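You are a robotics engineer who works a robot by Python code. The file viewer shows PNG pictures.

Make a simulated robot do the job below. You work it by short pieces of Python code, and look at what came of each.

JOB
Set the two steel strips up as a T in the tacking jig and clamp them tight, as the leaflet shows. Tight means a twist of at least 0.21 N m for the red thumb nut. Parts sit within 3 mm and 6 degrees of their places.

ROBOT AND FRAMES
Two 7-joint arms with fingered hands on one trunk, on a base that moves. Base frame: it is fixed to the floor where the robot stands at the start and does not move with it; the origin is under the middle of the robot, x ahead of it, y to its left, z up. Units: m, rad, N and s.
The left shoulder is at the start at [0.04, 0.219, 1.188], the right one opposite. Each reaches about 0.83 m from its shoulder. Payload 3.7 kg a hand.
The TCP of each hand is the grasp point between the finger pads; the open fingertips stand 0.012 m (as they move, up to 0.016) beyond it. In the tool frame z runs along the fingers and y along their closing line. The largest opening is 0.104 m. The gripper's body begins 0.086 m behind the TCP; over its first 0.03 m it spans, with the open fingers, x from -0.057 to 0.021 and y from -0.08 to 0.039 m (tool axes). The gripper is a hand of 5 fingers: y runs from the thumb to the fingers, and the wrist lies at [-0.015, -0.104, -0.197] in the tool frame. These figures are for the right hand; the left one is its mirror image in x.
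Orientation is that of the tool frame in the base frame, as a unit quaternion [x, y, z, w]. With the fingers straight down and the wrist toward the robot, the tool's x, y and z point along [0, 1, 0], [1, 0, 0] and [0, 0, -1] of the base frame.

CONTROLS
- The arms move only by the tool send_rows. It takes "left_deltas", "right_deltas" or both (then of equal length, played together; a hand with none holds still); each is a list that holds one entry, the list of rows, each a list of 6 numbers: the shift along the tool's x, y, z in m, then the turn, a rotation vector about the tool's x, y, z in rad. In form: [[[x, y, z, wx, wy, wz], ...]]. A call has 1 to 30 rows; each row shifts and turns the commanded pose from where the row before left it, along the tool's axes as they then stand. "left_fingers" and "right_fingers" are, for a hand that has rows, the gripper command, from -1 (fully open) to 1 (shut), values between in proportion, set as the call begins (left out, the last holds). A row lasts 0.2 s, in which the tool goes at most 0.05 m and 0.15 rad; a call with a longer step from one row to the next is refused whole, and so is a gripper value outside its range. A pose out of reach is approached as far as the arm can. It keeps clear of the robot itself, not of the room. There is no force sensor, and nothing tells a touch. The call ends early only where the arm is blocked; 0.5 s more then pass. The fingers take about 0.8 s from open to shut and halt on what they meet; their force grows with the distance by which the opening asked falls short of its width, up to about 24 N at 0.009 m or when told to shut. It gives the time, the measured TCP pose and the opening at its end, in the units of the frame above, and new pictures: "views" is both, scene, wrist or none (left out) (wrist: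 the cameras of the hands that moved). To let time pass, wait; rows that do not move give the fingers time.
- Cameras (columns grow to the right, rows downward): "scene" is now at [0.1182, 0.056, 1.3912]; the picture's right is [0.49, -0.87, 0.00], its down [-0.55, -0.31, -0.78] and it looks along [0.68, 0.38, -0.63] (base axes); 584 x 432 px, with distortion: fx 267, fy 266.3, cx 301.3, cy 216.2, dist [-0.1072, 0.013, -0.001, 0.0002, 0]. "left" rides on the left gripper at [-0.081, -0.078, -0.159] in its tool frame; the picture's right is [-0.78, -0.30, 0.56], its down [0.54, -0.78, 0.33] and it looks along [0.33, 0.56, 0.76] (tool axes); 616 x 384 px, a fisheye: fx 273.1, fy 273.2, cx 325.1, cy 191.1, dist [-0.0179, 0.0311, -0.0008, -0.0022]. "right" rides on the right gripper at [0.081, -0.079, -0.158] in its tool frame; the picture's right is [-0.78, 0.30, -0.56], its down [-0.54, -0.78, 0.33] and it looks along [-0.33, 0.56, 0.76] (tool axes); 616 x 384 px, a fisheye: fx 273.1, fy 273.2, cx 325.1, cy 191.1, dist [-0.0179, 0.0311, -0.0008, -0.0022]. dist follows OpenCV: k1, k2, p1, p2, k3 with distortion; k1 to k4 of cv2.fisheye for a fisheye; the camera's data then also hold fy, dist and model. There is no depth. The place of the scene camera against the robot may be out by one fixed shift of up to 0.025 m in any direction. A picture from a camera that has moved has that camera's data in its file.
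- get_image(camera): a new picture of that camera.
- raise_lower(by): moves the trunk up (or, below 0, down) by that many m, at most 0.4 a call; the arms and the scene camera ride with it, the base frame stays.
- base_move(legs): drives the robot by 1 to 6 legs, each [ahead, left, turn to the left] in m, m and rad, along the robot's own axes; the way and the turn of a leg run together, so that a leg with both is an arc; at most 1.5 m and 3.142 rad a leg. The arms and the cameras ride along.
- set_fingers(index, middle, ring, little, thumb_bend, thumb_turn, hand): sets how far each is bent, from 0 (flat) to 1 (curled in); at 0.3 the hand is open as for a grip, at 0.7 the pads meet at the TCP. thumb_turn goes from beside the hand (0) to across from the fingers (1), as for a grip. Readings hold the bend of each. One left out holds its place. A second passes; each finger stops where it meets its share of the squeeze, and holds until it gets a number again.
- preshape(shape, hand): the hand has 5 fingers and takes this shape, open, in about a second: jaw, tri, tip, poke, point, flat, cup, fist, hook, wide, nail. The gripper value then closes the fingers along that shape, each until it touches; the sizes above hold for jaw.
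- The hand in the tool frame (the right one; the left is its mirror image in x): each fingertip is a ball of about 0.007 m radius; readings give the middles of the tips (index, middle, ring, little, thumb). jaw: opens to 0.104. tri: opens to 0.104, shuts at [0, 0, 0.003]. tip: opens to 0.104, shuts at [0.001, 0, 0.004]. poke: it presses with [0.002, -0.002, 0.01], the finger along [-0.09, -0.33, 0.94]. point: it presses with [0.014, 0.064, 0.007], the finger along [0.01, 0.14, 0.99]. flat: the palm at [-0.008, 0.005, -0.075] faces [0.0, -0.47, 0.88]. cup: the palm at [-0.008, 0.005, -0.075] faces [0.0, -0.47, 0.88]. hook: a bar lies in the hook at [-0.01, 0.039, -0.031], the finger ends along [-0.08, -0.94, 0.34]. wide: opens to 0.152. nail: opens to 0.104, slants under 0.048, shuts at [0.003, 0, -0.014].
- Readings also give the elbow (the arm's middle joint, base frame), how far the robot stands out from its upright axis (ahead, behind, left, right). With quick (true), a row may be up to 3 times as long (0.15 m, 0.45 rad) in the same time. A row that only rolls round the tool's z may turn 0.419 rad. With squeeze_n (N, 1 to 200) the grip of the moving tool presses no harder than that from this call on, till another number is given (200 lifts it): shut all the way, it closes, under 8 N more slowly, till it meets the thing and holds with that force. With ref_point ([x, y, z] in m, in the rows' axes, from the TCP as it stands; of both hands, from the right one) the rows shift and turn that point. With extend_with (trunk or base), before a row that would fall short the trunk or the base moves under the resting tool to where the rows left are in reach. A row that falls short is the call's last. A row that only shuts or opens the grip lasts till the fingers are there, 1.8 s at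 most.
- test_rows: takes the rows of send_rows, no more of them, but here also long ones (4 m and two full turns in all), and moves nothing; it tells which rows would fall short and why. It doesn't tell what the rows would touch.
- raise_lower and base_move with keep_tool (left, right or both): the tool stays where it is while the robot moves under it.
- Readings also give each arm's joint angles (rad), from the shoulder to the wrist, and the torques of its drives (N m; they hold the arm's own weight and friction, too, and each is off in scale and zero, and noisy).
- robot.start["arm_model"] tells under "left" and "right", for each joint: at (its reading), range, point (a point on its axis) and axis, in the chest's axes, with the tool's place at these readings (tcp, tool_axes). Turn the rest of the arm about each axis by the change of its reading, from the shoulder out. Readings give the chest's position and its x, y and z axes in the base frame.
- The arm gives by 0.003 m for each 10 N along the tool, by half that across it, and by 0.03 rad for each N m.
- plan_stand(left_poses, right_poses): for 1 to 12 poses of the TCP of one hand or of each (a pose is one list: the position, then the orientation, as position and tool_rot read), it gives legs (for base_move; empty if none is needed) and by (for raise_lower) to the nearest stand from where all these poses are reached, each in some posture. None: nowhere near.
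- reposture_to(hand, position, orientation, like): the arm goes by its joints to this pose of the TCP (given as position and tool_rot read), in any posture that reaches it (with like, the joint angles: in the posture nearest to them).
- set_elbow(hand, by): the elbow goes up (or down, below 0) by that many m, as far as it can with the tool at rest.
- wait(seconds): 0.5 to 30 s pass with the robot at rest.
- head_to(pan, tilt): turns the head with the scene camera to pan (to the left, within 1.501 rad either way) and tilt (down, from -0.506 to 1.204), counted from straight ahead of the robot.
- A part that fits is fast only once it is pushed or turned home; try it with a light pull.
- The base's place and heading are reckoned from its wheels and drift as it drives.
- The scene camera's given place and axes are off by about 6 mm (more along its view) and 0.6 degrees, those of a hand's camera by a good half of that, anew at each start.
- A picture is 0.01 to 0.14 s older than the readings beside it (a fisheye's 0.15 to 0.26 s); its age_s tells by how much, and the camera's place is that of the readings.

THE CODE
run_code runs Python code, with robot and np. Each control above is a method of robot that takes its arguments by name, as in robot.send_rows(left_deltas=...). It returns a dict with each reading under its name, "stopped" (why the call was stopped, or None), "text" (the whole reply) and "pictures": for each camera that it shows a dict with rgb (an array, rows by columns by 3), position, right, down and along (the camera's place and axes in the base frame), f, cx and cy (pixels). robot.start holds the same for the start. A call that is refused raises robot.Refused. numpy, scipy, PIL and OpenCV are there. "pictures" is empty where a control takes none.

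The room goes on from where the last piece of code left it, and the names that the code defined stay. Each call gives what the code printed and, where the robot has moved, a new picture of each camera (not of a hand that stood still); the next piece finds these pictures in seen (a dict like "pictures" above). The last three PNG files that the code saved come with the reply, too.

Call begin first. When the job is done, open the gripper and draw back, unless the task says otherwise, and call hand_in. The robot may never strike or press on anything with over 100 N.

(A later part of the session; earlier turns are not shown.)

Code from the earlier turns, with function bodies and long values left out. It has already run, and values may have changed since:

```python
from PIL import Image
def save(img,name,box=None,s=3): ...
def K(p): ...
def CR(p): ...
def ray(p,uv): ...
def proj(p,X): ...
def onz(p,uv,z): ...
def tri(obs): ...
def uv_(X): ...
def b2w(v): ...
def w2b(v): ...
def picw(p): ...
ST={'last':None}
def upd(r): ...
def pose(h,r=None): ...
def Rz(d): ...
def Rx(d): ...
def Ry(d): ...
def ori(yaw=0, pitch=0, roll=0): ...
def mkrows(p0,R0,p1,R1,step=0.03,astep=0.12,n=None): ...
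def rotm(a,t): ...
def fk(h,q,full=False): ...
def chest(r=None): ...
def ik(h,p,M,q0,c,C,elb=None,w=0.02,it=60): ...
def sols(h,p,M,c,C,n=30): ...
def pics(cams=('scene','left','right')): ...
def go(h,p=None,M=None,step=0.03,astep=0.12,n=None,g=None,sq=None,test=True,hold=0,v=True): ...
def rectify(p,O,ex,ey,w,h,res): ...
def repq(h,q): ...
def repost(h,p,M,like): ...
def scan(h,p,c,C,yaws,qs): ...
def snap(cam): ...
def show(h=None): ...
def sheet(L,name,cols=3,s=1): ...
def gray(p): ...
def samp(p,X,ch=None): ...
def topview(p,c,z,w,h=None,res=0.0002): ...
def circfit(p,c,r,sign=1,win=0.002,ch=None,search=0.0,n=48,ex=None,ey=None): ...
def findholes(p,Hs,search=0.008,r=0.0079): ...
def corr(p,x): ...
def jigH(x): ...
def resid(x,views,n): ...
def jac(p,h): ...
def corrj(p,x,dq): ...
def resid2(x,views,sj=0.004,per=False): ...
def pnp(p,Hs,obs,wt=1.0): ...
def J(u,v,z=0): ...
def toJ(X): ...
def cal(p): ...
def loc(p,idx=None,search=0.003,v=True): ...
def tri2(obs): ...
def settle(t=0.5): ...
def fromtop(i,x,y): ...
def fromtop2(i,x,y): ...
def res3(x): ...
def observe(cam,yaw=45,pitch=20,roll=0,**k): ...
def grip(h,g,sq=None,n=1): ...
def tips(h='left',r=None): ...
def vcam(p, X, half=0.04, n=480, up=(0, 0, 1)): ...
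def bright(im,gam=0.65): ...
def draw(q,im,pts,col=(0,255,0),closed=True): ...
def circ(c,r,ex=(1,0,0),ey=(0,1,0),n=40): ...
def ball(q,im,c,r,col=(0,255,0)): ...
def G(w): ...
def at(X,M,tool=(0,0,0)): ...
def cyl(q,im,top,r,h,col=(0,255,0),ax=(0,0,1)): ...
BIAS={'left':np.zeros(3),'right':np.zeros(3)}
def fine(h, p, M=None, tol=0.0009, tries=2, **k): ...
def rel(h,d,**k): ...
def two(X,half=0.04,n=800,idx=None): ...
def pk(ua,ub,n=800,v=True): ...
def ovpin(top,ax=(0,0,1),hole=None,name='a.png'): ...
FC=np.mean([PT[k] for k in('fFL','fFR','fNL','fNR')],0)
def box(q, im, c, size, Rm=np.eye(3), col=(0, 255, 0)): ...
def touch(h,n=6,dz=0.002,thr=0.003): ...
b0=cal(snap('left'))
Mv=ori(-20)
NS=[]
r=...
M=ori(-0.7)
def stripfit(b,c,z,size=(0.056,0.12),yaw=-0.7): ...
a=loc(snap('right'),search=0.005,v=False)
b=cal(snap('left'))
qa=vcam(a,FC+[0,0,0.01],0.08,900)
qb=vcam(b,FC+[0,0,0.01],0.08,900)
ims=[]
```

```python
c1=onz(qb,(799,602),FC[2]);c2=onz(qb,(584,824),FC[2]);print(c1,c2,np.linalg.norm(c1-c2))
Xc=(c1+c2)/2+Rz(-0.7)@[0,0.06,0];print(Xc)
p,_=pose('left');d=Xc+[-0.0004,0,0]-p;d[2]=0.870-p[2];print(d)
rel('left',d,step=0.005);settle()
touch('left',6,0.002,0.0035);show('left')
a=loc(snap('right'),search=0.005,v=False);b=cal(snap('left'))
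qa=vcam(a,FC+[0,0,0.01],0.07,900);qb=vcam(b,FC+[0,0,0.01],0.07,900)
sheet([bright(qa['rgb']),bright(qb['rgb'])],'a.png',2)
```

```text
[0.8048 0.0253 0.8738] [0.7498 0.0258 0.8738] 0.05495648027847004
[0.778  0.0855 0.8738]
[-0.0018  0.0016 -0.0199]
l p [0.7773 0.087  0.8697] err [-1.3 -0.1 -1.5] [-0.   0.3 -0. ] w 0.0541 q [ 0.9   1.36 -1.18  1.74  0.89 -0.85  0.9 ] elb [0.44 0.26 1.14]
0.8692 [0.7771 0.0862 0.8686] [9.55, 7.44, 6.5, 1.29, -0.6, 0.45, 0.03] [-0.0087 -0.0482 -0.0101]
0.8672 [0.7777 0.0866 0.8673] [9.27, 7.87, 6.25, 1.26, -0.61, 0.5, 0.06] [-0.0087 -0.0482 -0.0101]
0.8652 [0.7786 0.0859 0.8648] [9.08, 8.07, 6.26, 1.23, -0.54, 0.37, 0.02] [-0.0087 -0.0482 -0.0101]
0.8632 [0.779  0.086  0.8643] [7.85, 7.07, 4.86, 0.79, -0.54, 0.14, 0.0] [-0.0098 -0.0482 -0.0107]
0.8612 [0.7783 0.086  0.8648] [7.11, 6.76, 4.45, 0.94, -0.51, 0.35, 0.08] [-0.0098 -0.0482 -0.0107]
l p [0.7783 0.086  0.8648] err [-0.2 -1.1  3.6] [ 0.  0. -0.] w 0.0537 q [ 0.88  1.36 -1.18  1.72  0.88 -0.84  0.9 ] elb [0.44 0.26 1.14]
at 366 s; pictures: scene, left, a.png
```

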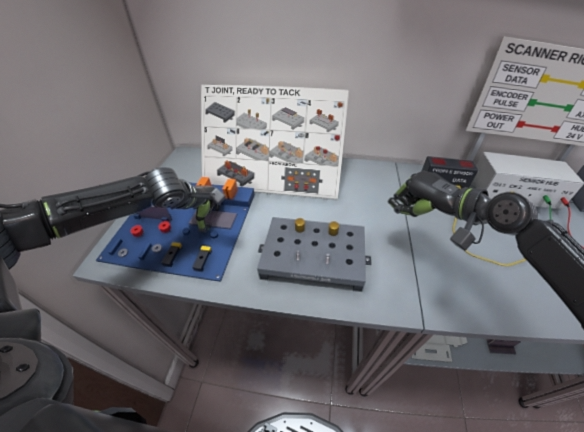

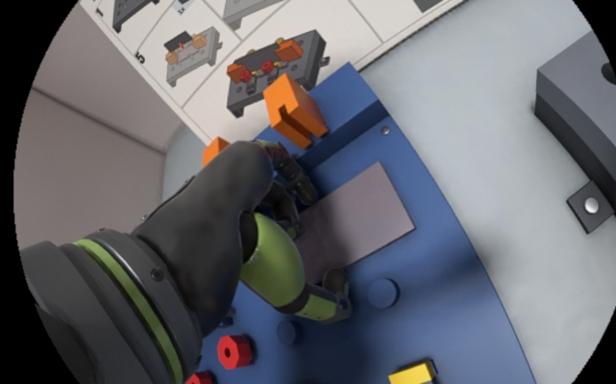

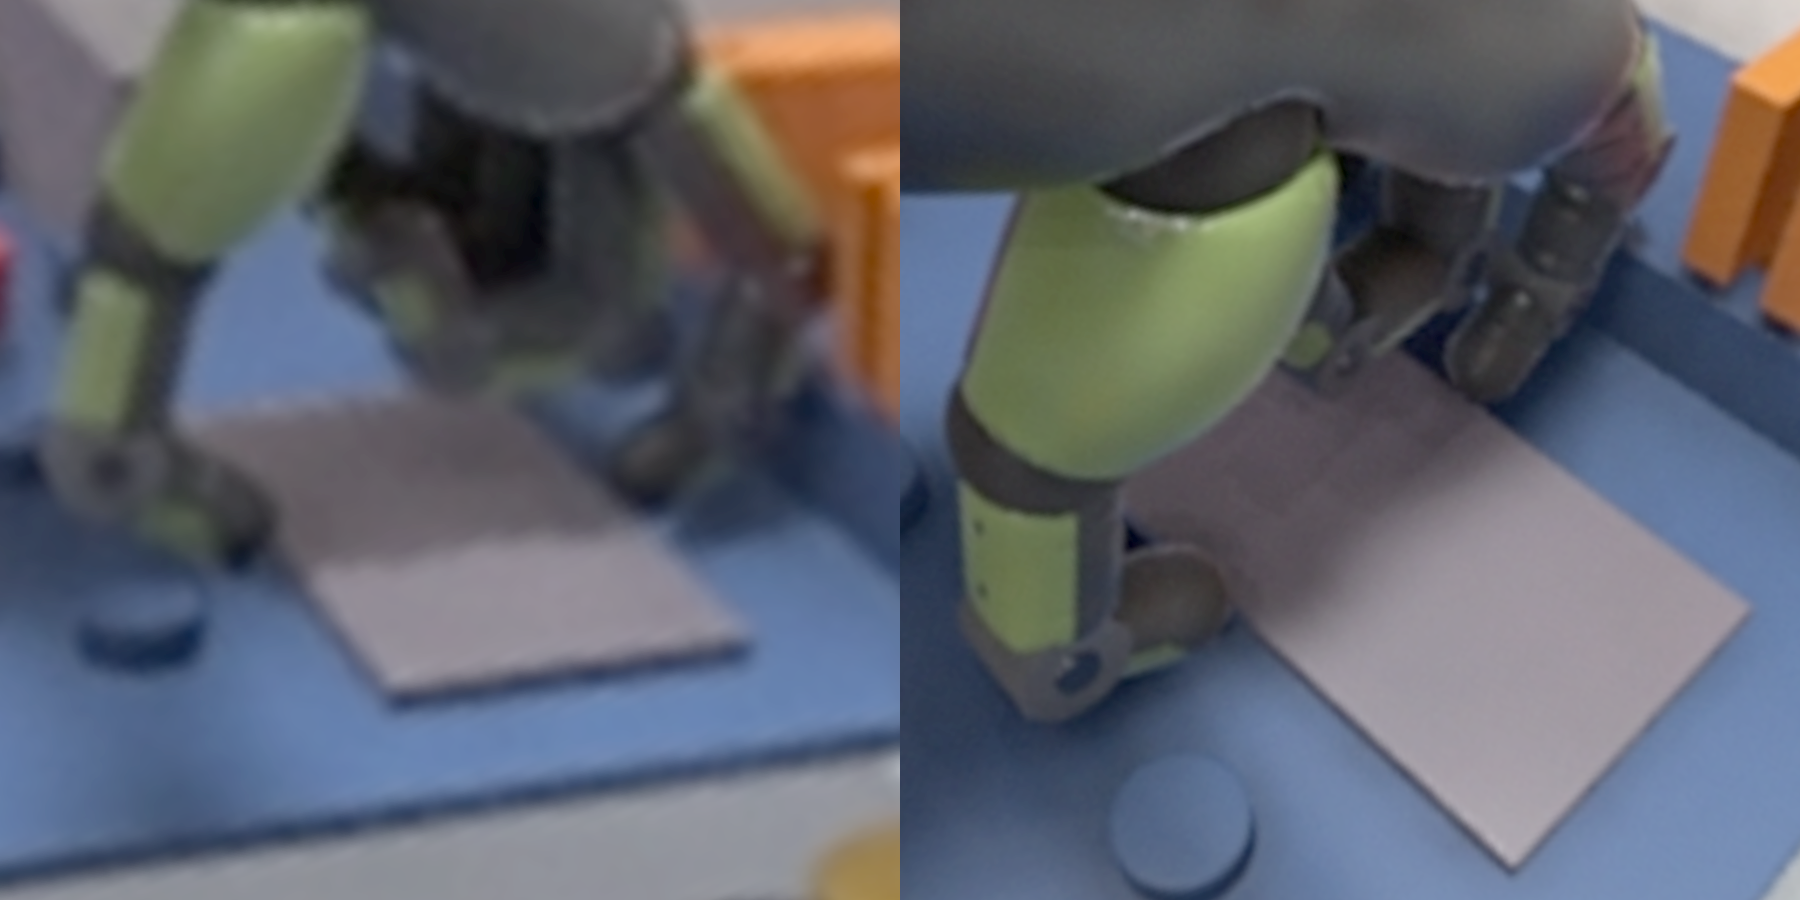

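```python
rel('left',[0,0,-0.0015],g=G(0.0495),sq=8,hold=2);r=settle();print(np.array(r['left_fingertips'])[[0,4]],r['left_grip_width']);show('left')
rel('left',[0,0,-0.0012]);r=grip('left',1,sq=8);r=settle();print(np.array(r['left_fingertips'])[[0,4]],r['left_grip_width']);show('left')
def both(X,half=0.07,n=900,name='a.png',v=False):
    global a,b,qa,qb
    a=loc(snap('right'),search=0.005,v=v);b=cal(snap('left'))
    qa=vcam(a,X,half,n);qb=vcam(b,X,half,n)
    sheet([bright(qa['rgb']),bright(qb['rgb'])],name,2)
both(FC+[0,0,0.01])
```

```text
l p [0.7782 0.0861 0.8622] err [-0.3 -1.   2.5] [ 0.  0. -0.] w 0.0524 q [ 0.88  1.36 -1.18  1.72  0.87 -0.83  0.91] elb [0.44 0.26 1.14]
[[ 0.      0.0301 -0.0109]
 [ 0.0005 -0.034  -0.0121]] 0.0524
l p [0.7782 0.0861 0.8621] err [-0.3 -1.   2.4] [-0.2 -0.1 -0.2] w 0.0524 q [ 0.88  1.36 -1.18  1.72  0.87 -0.83  0.91] elb [0.44 0.26 1.14]
l p [0.7782 0.0861 0.862 ] err [-0.3 -1.   3.5] [-0.1 -0.2 -0.2] w 0.0523 q [ 0.88  1.36 -1.18  1.72  0.87 -0.83  0.91] elb [0.44 0.26 1.14]
[[-0.0009  0.0315 -0.0107]
 [ 0.0005 -0.034  -0.0121]] 0.0523
l p [0.7782 0.0861 0.862 ] err [-0.3 -1.   3.5] [-0.1 -0.2 -0.2] w 0.0523 q [ 0.88  1.36 -1.18  1.72  0.87 -0.83  0.91] elb [0.44 0.26 1.14]
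at 369 s; pictures: scene, a.png
```

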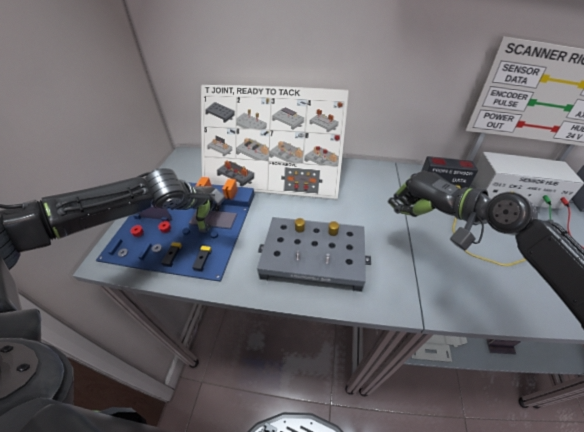

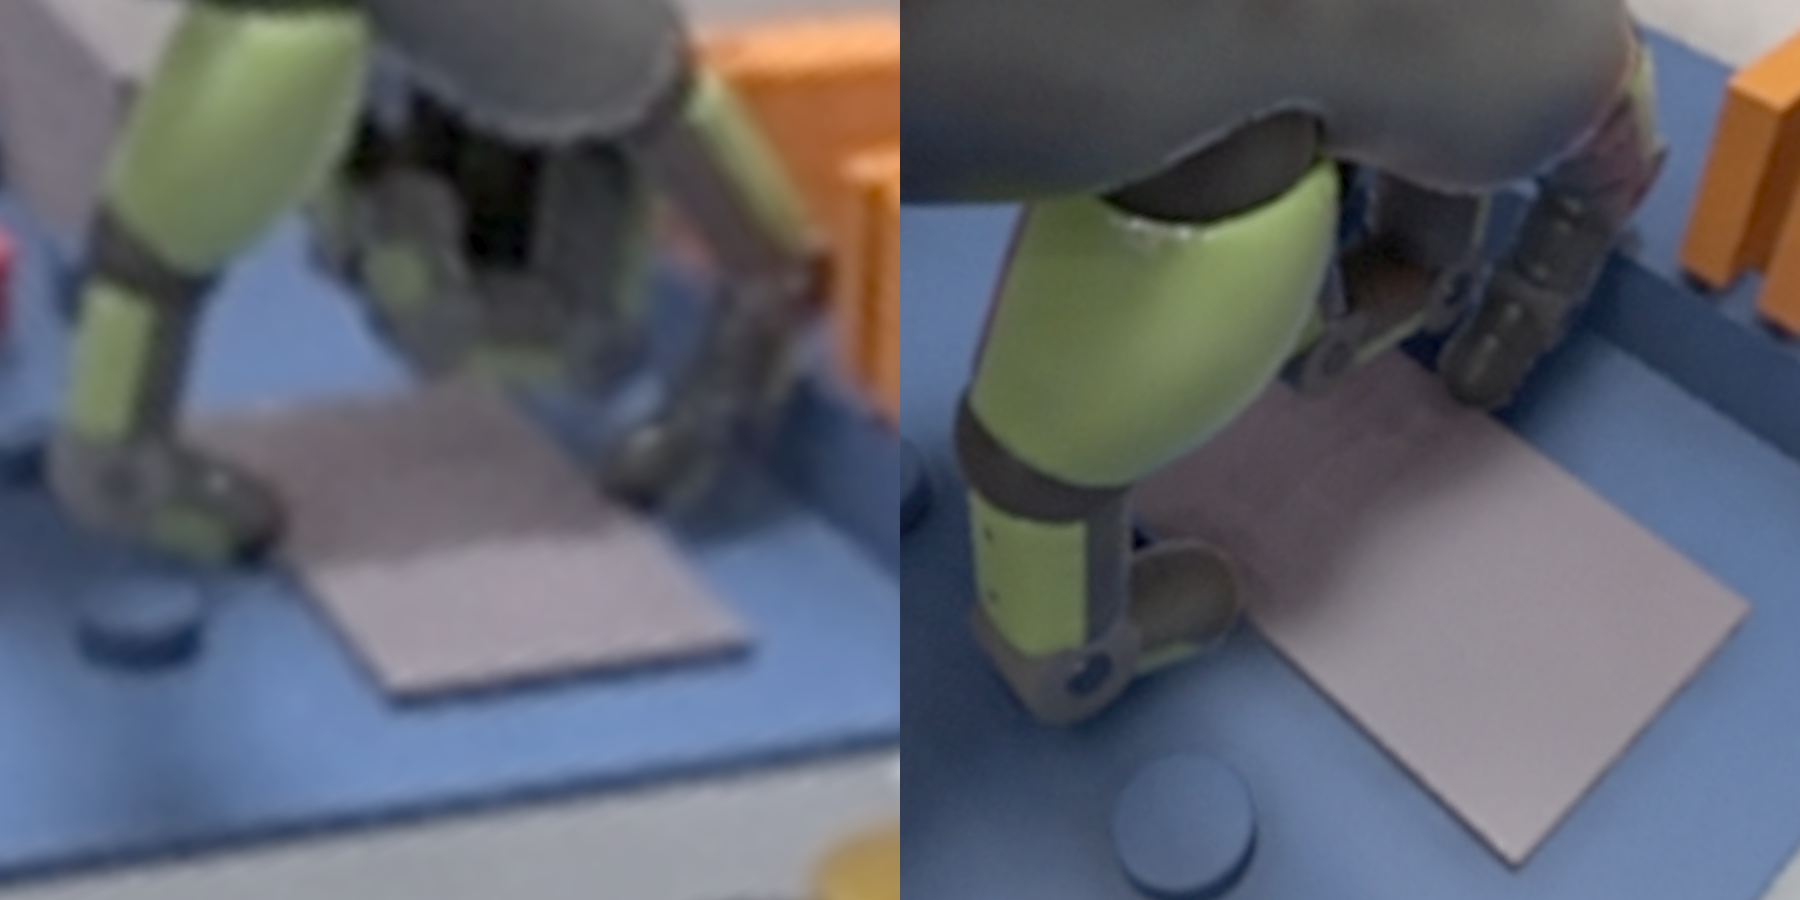

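```python
rel('left',[0,0,0.004],step=0.001);r=settle();print(np.array(r['left_fingertips'])[[0,4]],r['left_grip_width'])
rel('left',[0,0,0.008],step=0.002);r=settle();print(np.array(r['left_fingertips'])[[0,4]],r['left_grip_width'])
both(FC+[0,0,0.01])
```

```text
l p [0.7781 0.086  0.8624] err [-0.4 -1.1 -0.1] [-0.1 -0.1 -0.2] w 0.0524 q [ 0.88  1.36 -1.18  1.73  0.87 -0.84  0.91] elb [0.44 0.26 1.14]
[[ 0.0001  0.0316 -0.0114]
 [-0.0003 -0.0328 -0.0118]] 0.0526
l p [0.7772 0.0857 0.8698] err [-1.3 -1.4 -0.7] [0.  0.2 0.1] w 0.0422 q [ 0.89  1.36 -1.17  1.74  0.89 -0.85  0.9 ] elb [0.44 0.26 1.14]
[[-0.0024  0.0145 -0.0143]
 [-0.0021 -0.0232 -0.0152]] 0.0226
at 372 s; pictures: scene, left, a.png
```

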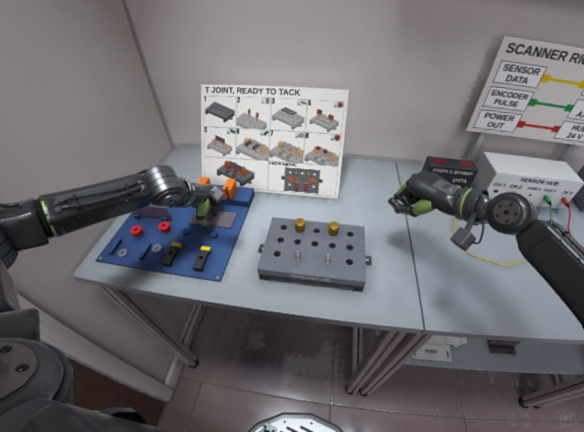

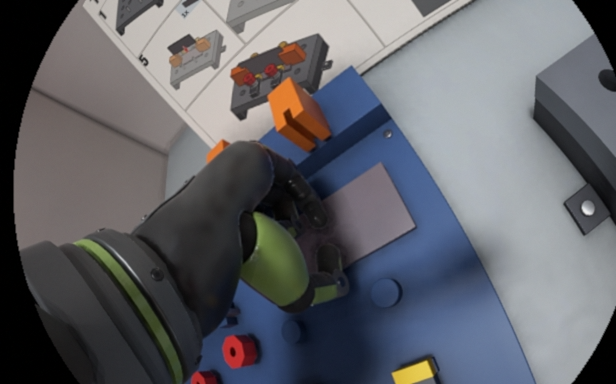

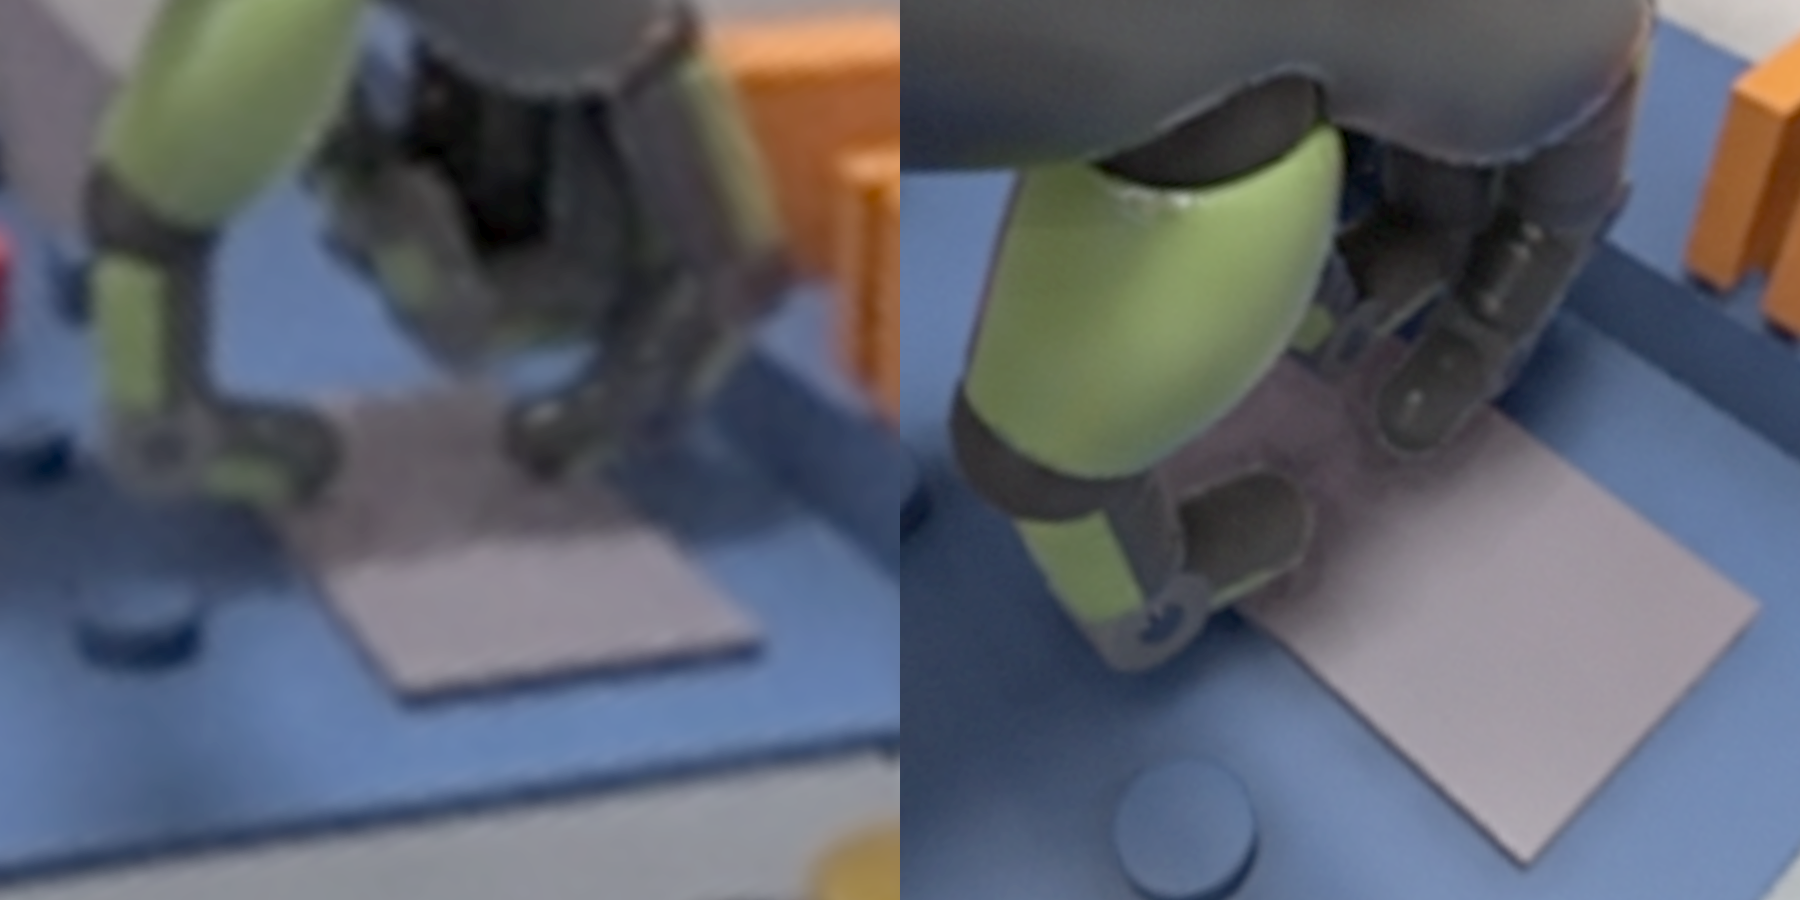

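```python
rel('left',[0,0,0.03],step=0.01,v=False)
go('left',[0.76,0.088,0.96],v=False)
upd(robot.preshape(shape='tri',hand='left'));grip('left',G(0.064))
M=ori(-0.7)
fine('left',[0.779,0.089,0.905],M,step=0.012)
both(FC+[0,-0.02,0.0],half=0.09)
tv=topview(b,(0.78,0.04),FC[2],0.24,0.14,0.0002);Image.fromarray(bright(tv)).save('b.png')
```

```text
l at [0.7792 0.0886 0.905 ] err [ 0.2 -0.4  0. ] bias [0.8 0.5 1.1] w 0.0635
at 379 s; pictures: scene, left, a.png, b.png
```

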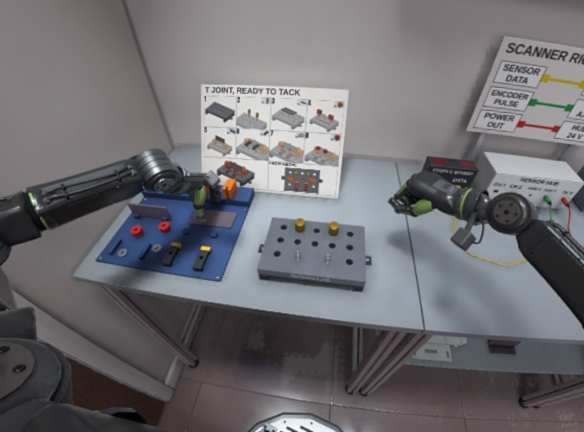

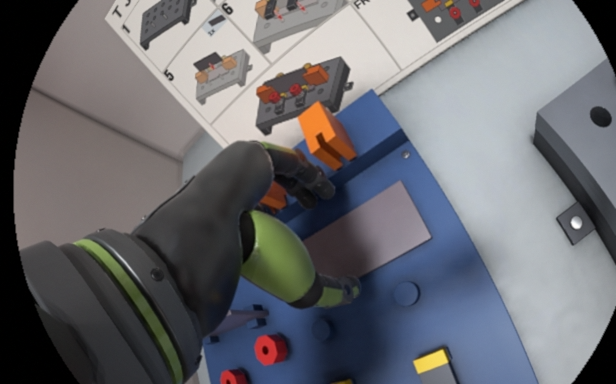

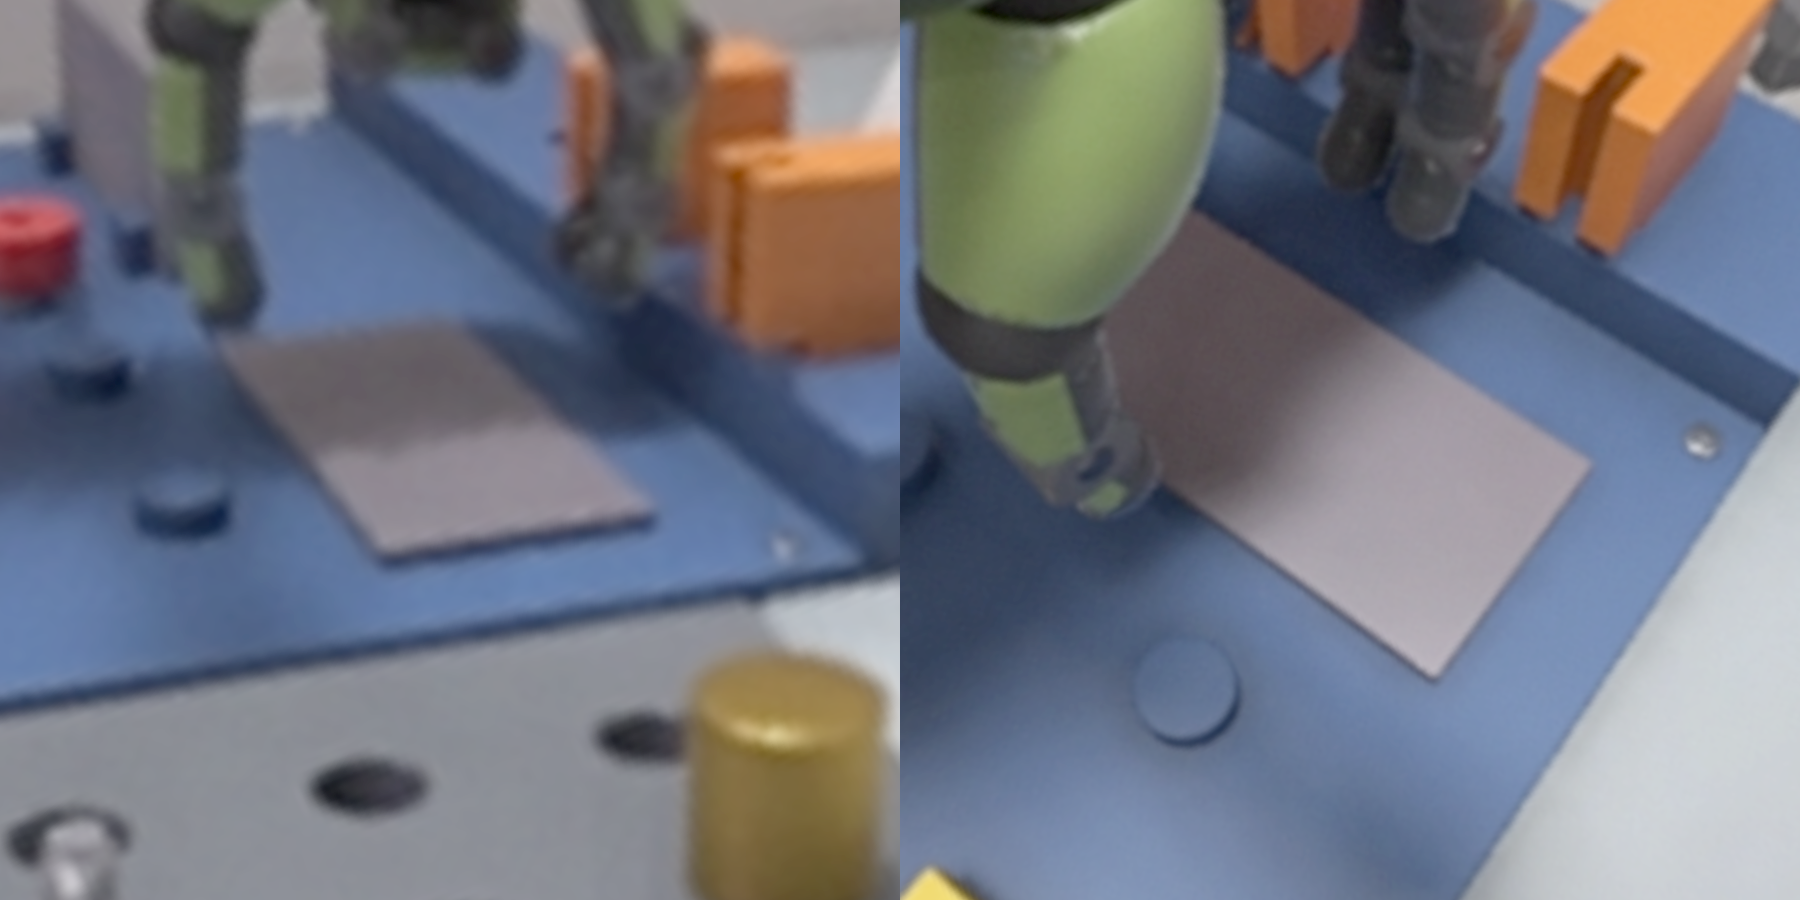

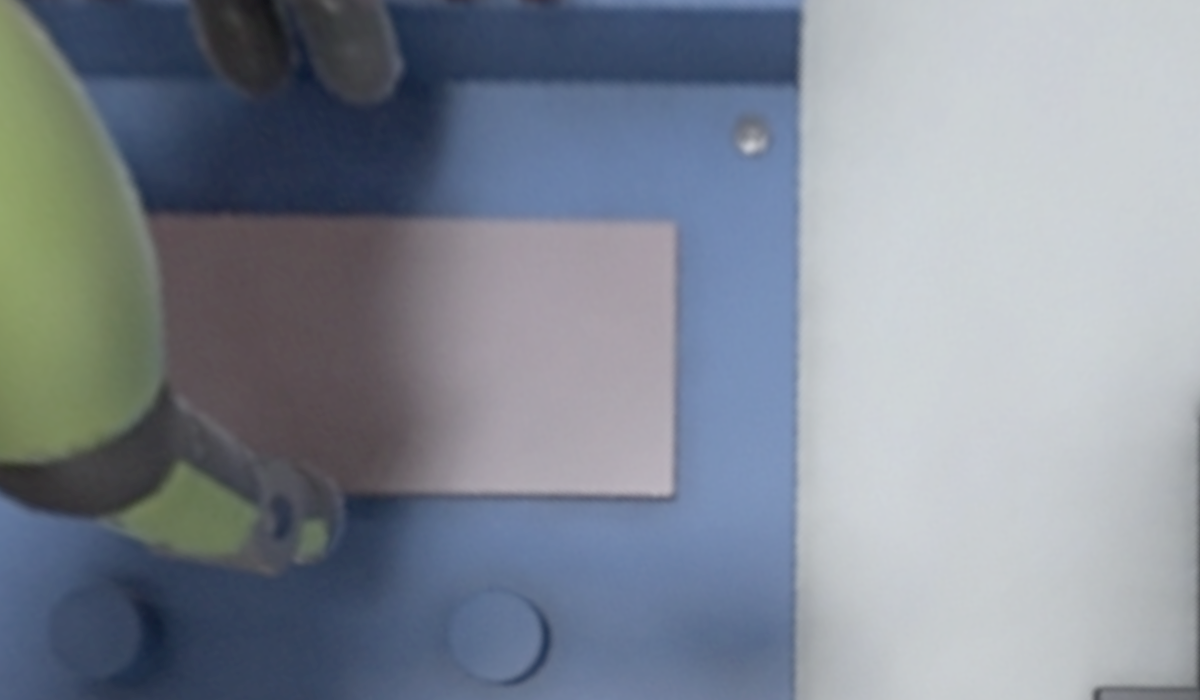

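```python
p,_=pose('left');rel('left',[-0.0005,0,0.878-p[2]],step=0.006);settle();show('left')
r=grip('left',1,sq=8);r=settle();print(np.array(r['left_fingertips'])[[0,1,4]],r['left_grip_width']);show('left')
rel('left',[-0.0003,-0.03,0],step=0.004);r=settle();print(np.array(r['left_fingertips'])[[0,1,4]],r['left_grip_width'])
both(FC+[0,-0.03,0.0],half=0.09)
```

```text
l p [0.7768 0.0887 0.8791] err [-2.5 -0.8 -0. ] [0.  0.2 0.1] w 0.0633 q [ 0.94  1.38 -1.21  1.75  0.91 -0.86  0.88] elb [0.43 0.26 1.15]
l p [0.7768 0.0883 0.8792] err [-2.5 -1.1  0.1] [0.  0.2 0.1] w 0.0633 q [ 0.94  1.38 -1.21  1.75  0.92 -0.86  0.88] elb [0.43 0.26 1.15]
[[-0.0089  0.0253  0.004 ]
 [ 0.0092  0.0292  0.0038]
 [ 0.0004 -0.0266  0.0031]] 0.0404
l p [0.7791 0.088  0.8812] err [-0.2 -1.5  2.1] [-0.1 -0.2 -0.2] w 0.0404 q [ 0.95  1.38 -1.21  1.75  0.92 -0.86  0.88] elb [0.43 0.26 1.15]
l p [0.7781 0.0601 0.8817] err [-0.9  0.6  2.6] [ 0.  -0.3  0.1] w 0.0405 q [ 0.95  1.33 -1.2   1.78  0.85 -0.93  0.96] elb [0.45 0.25 1.14]
[[-0.0078  0.0259  0.0026]
 [ 0.0096  0.028   0.0044]
 [ 0.001  -0.0268  0.0026]] 0.0406
at 385 s; pictures: scene, left, a.png
```

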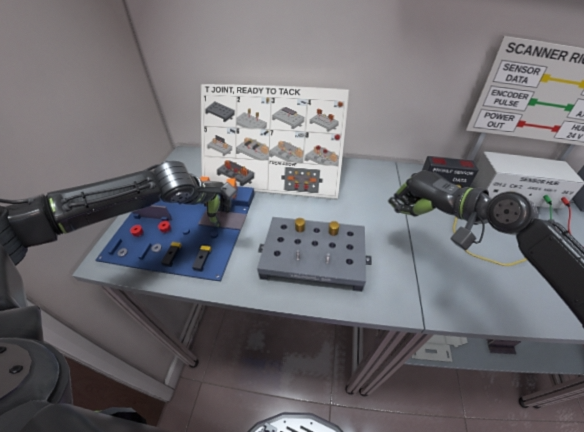

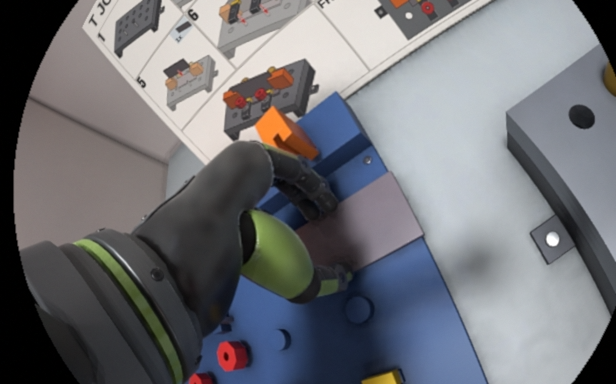

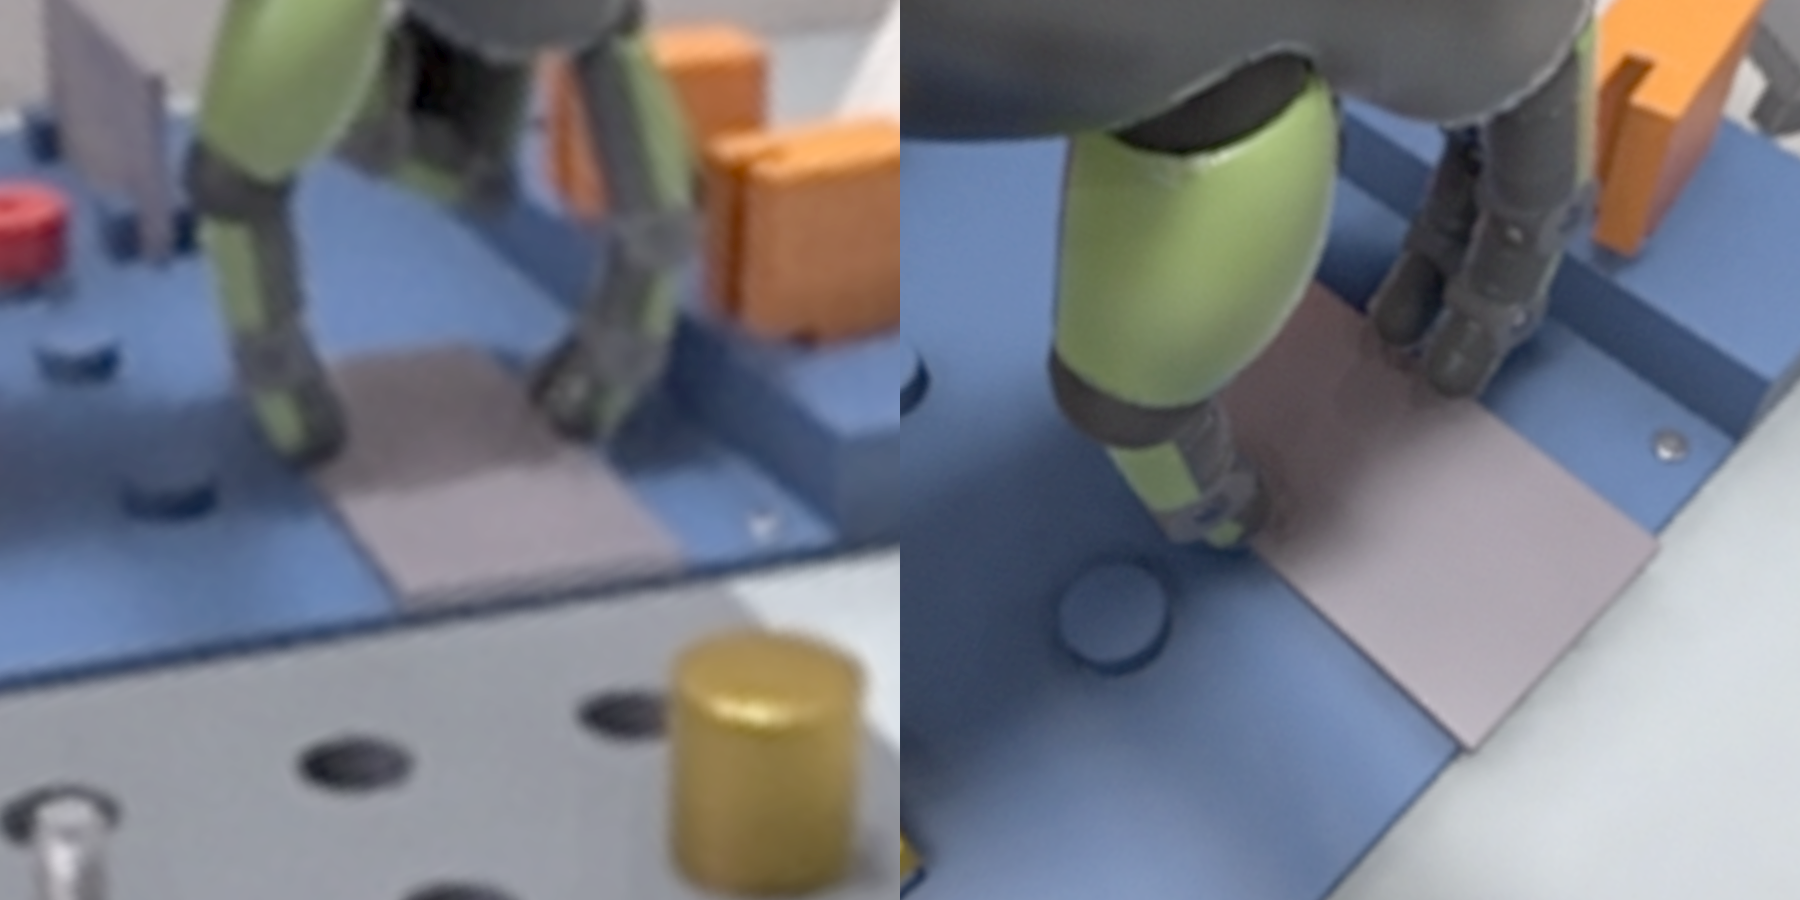

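```python
rel('left',[-0.0005,-0.04,-0.0005],step=0.004);r=settle();print(r['left_grip_width'])
b=cal(snap('left'));t1=topview(b,(0.78,-0.0),FC[2],0.24,0.12,0.0002)
rel('left',[-0.0002,-0.02,-0.0005],step=0.004);r=settle();print(r['left_grip_width'])
b=cal(snap('left'));t2=topview(b,(0.78,-0.0),FC[2],0.24,0.12,0.0002)
sheet([bright(t1),bright(t2)],'a.png',1)
```

```text
l p [0.7789 0.0197 0.8805] err [0.4 0.3 1.9] [ 0.1 -0.2 -0. ] w 0.0406 q [ 0.96  1.24 -1.19  1.81  0.79 -1.03  1.03] elb [0.46 0.24 1.13]
0.0406
l p [0.778  0.0004 0.8813] err [-0.3  1.   3.2] [ 0.1 -0.2 -0. ] w 0.0406 q [ 0.97  1.19 -1.18  1.82  0.76 -1.08  1.06] elb [0.47 0.23 1.12]
0.0406
at 390 s; pictures: scene, left, a.png
```

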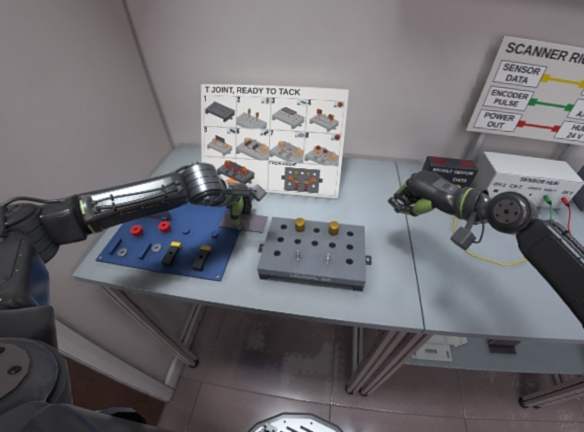

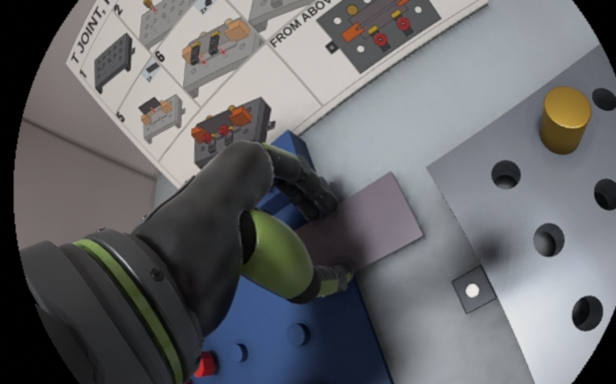

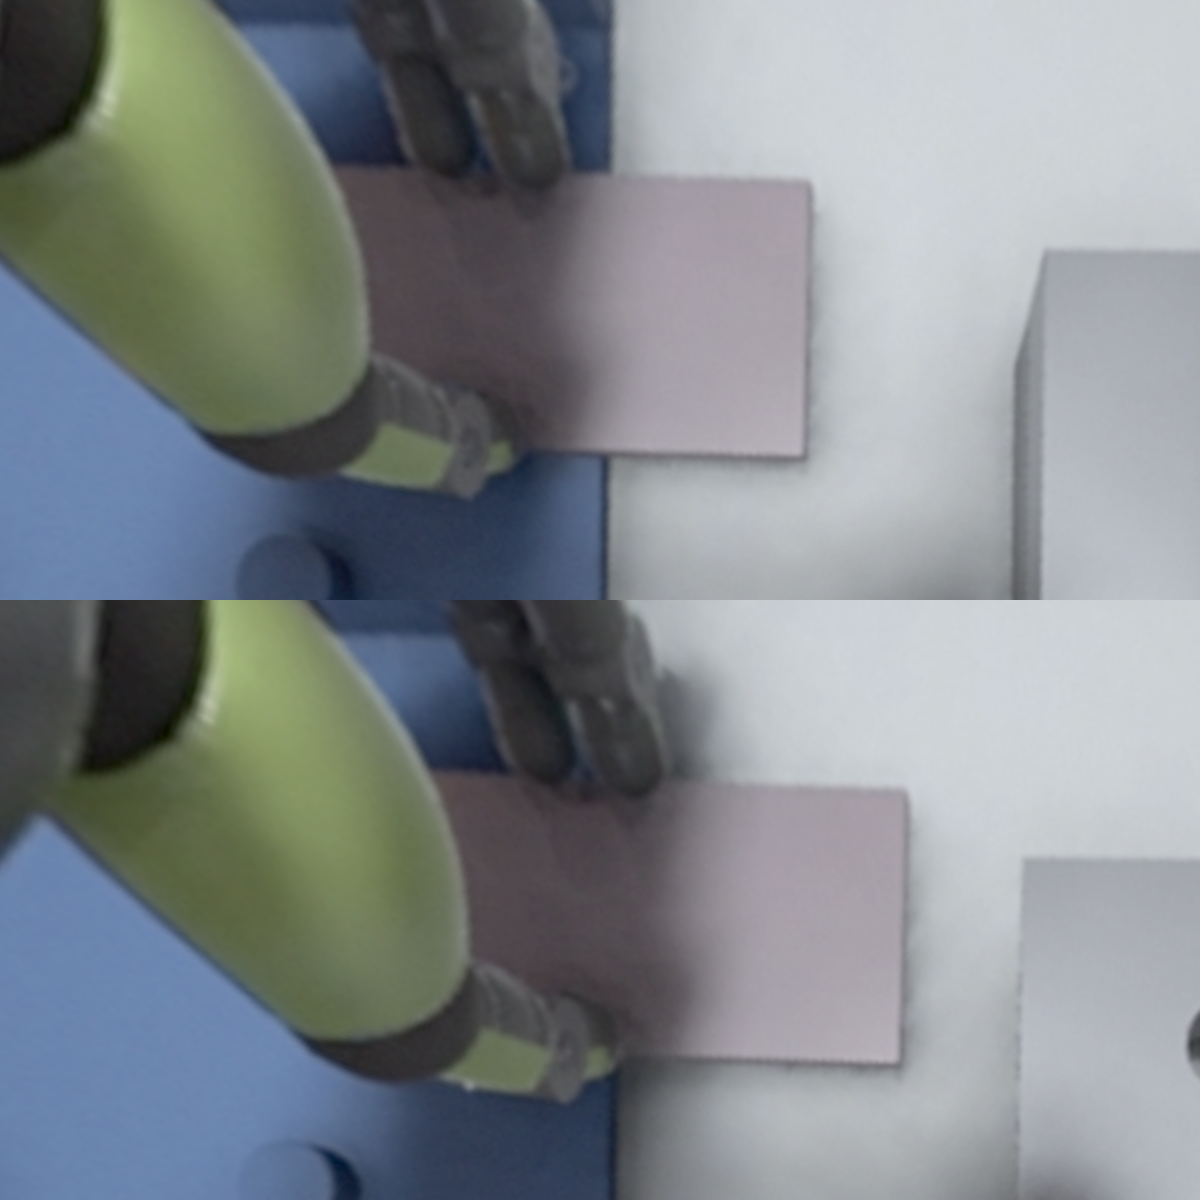

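```python
rel('left',[0,-0.007,-0.0005],step=0.003);settle()
grip('left',G(0.066));rel('left',[0,0,0.015],step=0.005);settle()
rel('left',[0,-0.011,0],step=0.005);settle()
b=cal(snap('left'));t1=topview(b,(0.78,-0.0),FC[2]-0.002,0.24,0.12,0.0002)
sheet([bright(t1)],'a.png',1);print(ST['last']['left_fingertips'])
```

```text
l p [ 0.7783 -0.0061  0.8807] err [-0.   1.4  3.1] [ 0.1 -0.2 -0. ] w 0.0405 q [ 0.97  1.17 -1.18  1.82  0.75 -1.09  1.07] elb [0.48 0.23 1.12]
l p [ 0.7784 -0.0087  0.8921] err [ 0.1 -1.2 -0.5] [-0.1  0.2 -0. ] w 0.066 q [ 0.99  1.18 -1.17  1.83  0.78 -1.12  1.05] elb [0.48 0.23 1.12]
l p [ 0.7767 -0.0205  0.893 ] err [-1.6 -1.9  0.4] [-0.1  0.2 -0. ] w 0.0653 q [ 1.04  1.16 -1.22  1.84  0.77 -1.13  1.09] elb [0.49 0.22 1.12]
[[-0.0092, 0.0393, 0.0035], [0.009, 0.0401, 0.0045], [0.0254, -0.0068, -0.0548], [0.0359, -0.0079, -0.0624], [-0.0003, -0.0415, 0.0028]]
at 396 s; pictures: scene, left, a.png
```

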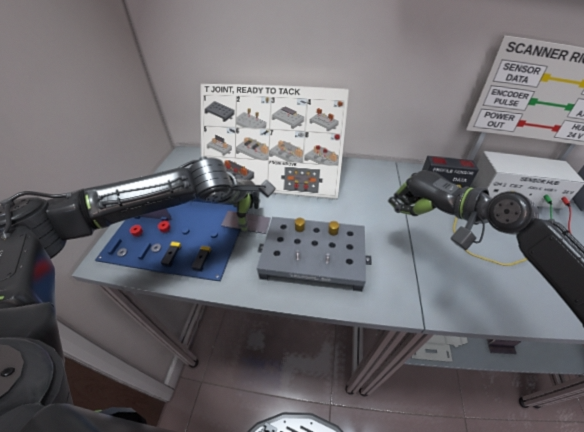

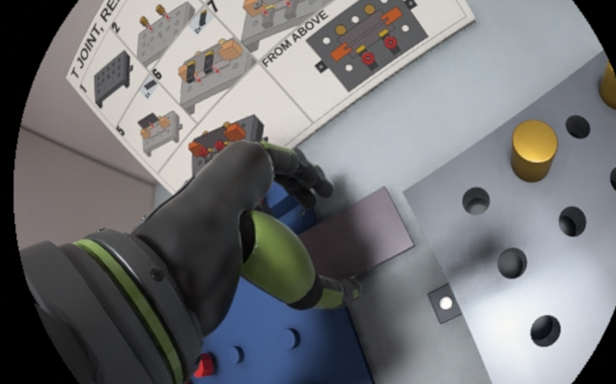

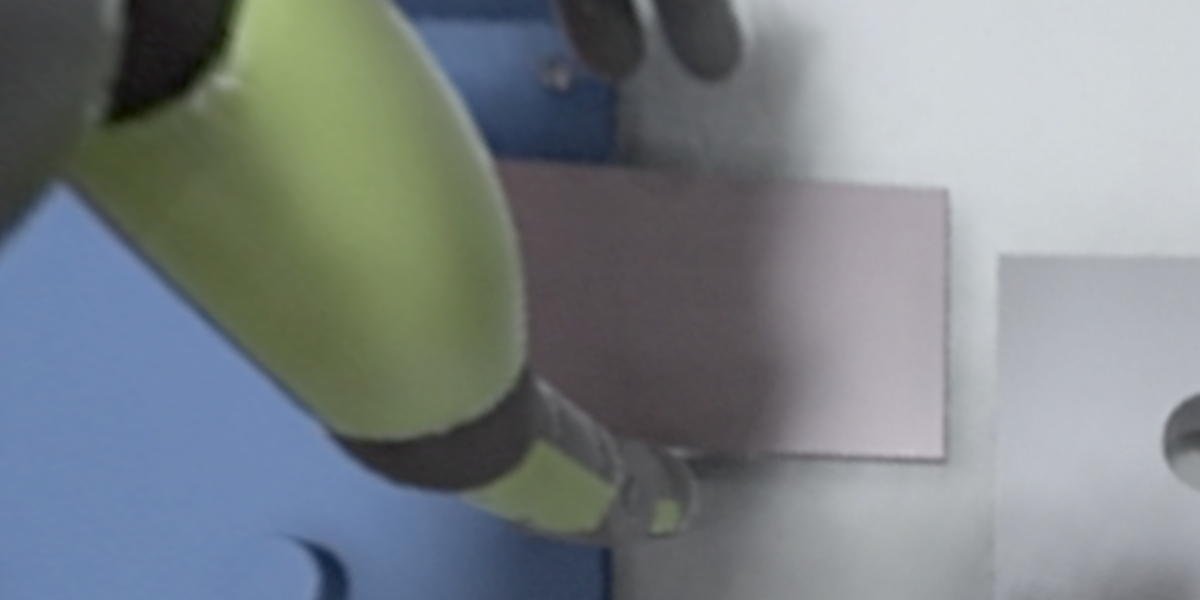

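```python
p,_=pose('left');rel('left',[0.0,0.002,0.878-p[2]],step=0.004);settle()
touch('left',5,0.002,0.003);show('left')
```

```text
l p [ 0.7777 -0.0165  0.8771] err [-0.6  0.1 -0.4] [-0.1  0.2 -0. ] w 0.0653 q [ 1.01  1.15 -1.23  1.82  0.74 -1.1   1.1 ] elb [0.49 0.22 1.12]
0.8755 [ 0.778  -0.0185  0.8751] [11.63, 5.36, 6.47, 1.85, -0.77, 0.38, 0.03] [0.0035 0.0045 0.0028]
0.8735 [ 0.7778 -0.0178  0.8719] [11.46, 5.45, 6.29, 1.9, -0.76, 0.33, 0.09] [0.0035 0.0045 0.0028]
0.8715 [ 0.7777 -0.0179  0.8713] [10.11, 5.45, 4.94, 1.4, -0.53, 0.05, 0.06] [0.0035 0.0045 0.0028]
0.8695 [ 0.7781 -0.0178  0.8709] [8.16, 4.78, 3.94, 1.24, -0.3, -0.04, 0.06] [0.0035 0.0035 0.0028]
0.8675 [ 0.7779 -0.018   0.8709] [7.16, 3.87, 2.76, 0.97, -0.04, -0.06, 0.02] [0.0035 0.0046 0.0028]
l p [ 0.7779 -0.018   0.8709] err [-0.4 -1.4  3.4] [-0.  -0.4 -0. ] w 0.065 q [ 0.99  1.15 -1.23  1.81  0.72 -1.08  1.11] elb [0.48 0.22 1.11]
at 403 s; pictures: scene, left
```

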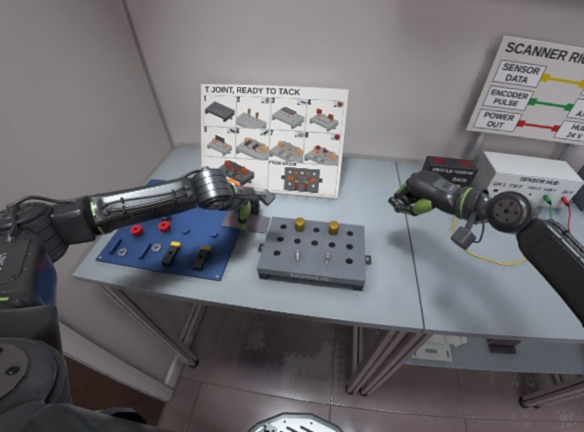

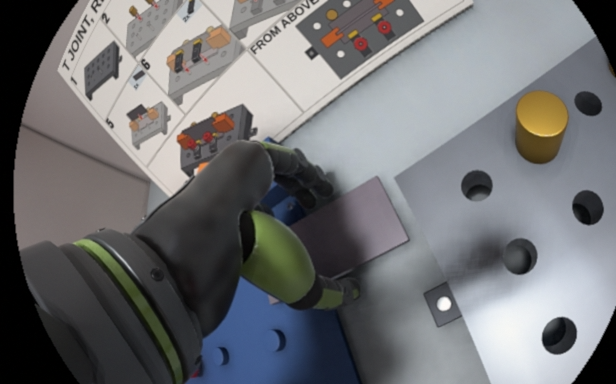

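```python
rel('left',[0,0,0.003]);settle()
r=grip('left',1,sq=14);r=settle();print(np.array(r['left_fingertips'])[[0,1,4]],r['left_grip_width']);show('left')
b0=cal(snap('left'))
rel('left',[0,0,0.010],step=0.002);r=settle();print(np.array(r['left_fingertips'])[[0,1,4]],r['left_grip_width'])
b=cal(snap('left'));X=pose('left')[0]
sheet([bright(vcam(b0,X,0.08,900)['rgb']),bright(vcam(b,X,0.08,900)['rgb'])],'a.png',2)
```

```text
l p [ 0.7794 -0.0176  0.8724] err [ 1.1 -1.1  1.9] [-0.  -0.2 -0.2] w 0.0695 q [ 1.    1.15 -1.23  1.81  0.73 -1.09  1.1 ] elb [0.48 0.22 1.11]
[[-0.0089  0.0317  0.0036]
 [ 0.0083  0.0315  0.0028]
 [ 0.0006 -0.0337  0.0023]] 0.0503
l p [ 0.7794 -0.0177  0.872 ] err [ 1.1 -1.2  1.5] [-0.3 -0.  -0. ] w 0.0503 q [ 1.    1.15 -1.23  1.81  0.73 -1.08  1.1 ] elb [0.48 0.22 1.12]
l p [ 0.7771 -0.0176  0.8801] err [-1.2 -1.1 -0.4] [-0.1  0.2 -0. ] w 0.0495 q [ 1.01  1.16 -1.22  1.82  0.75 -1.1   1.09] elb [0.48 0.22 1.12]
[[-0.0089  0.0317  0.0036]
 [ 0.008   0.0322  0.0039]
 [ 0.0006 -0.0337  0.0023]] 0.0495
at 408 s; pictures: scene, left, a.png
```

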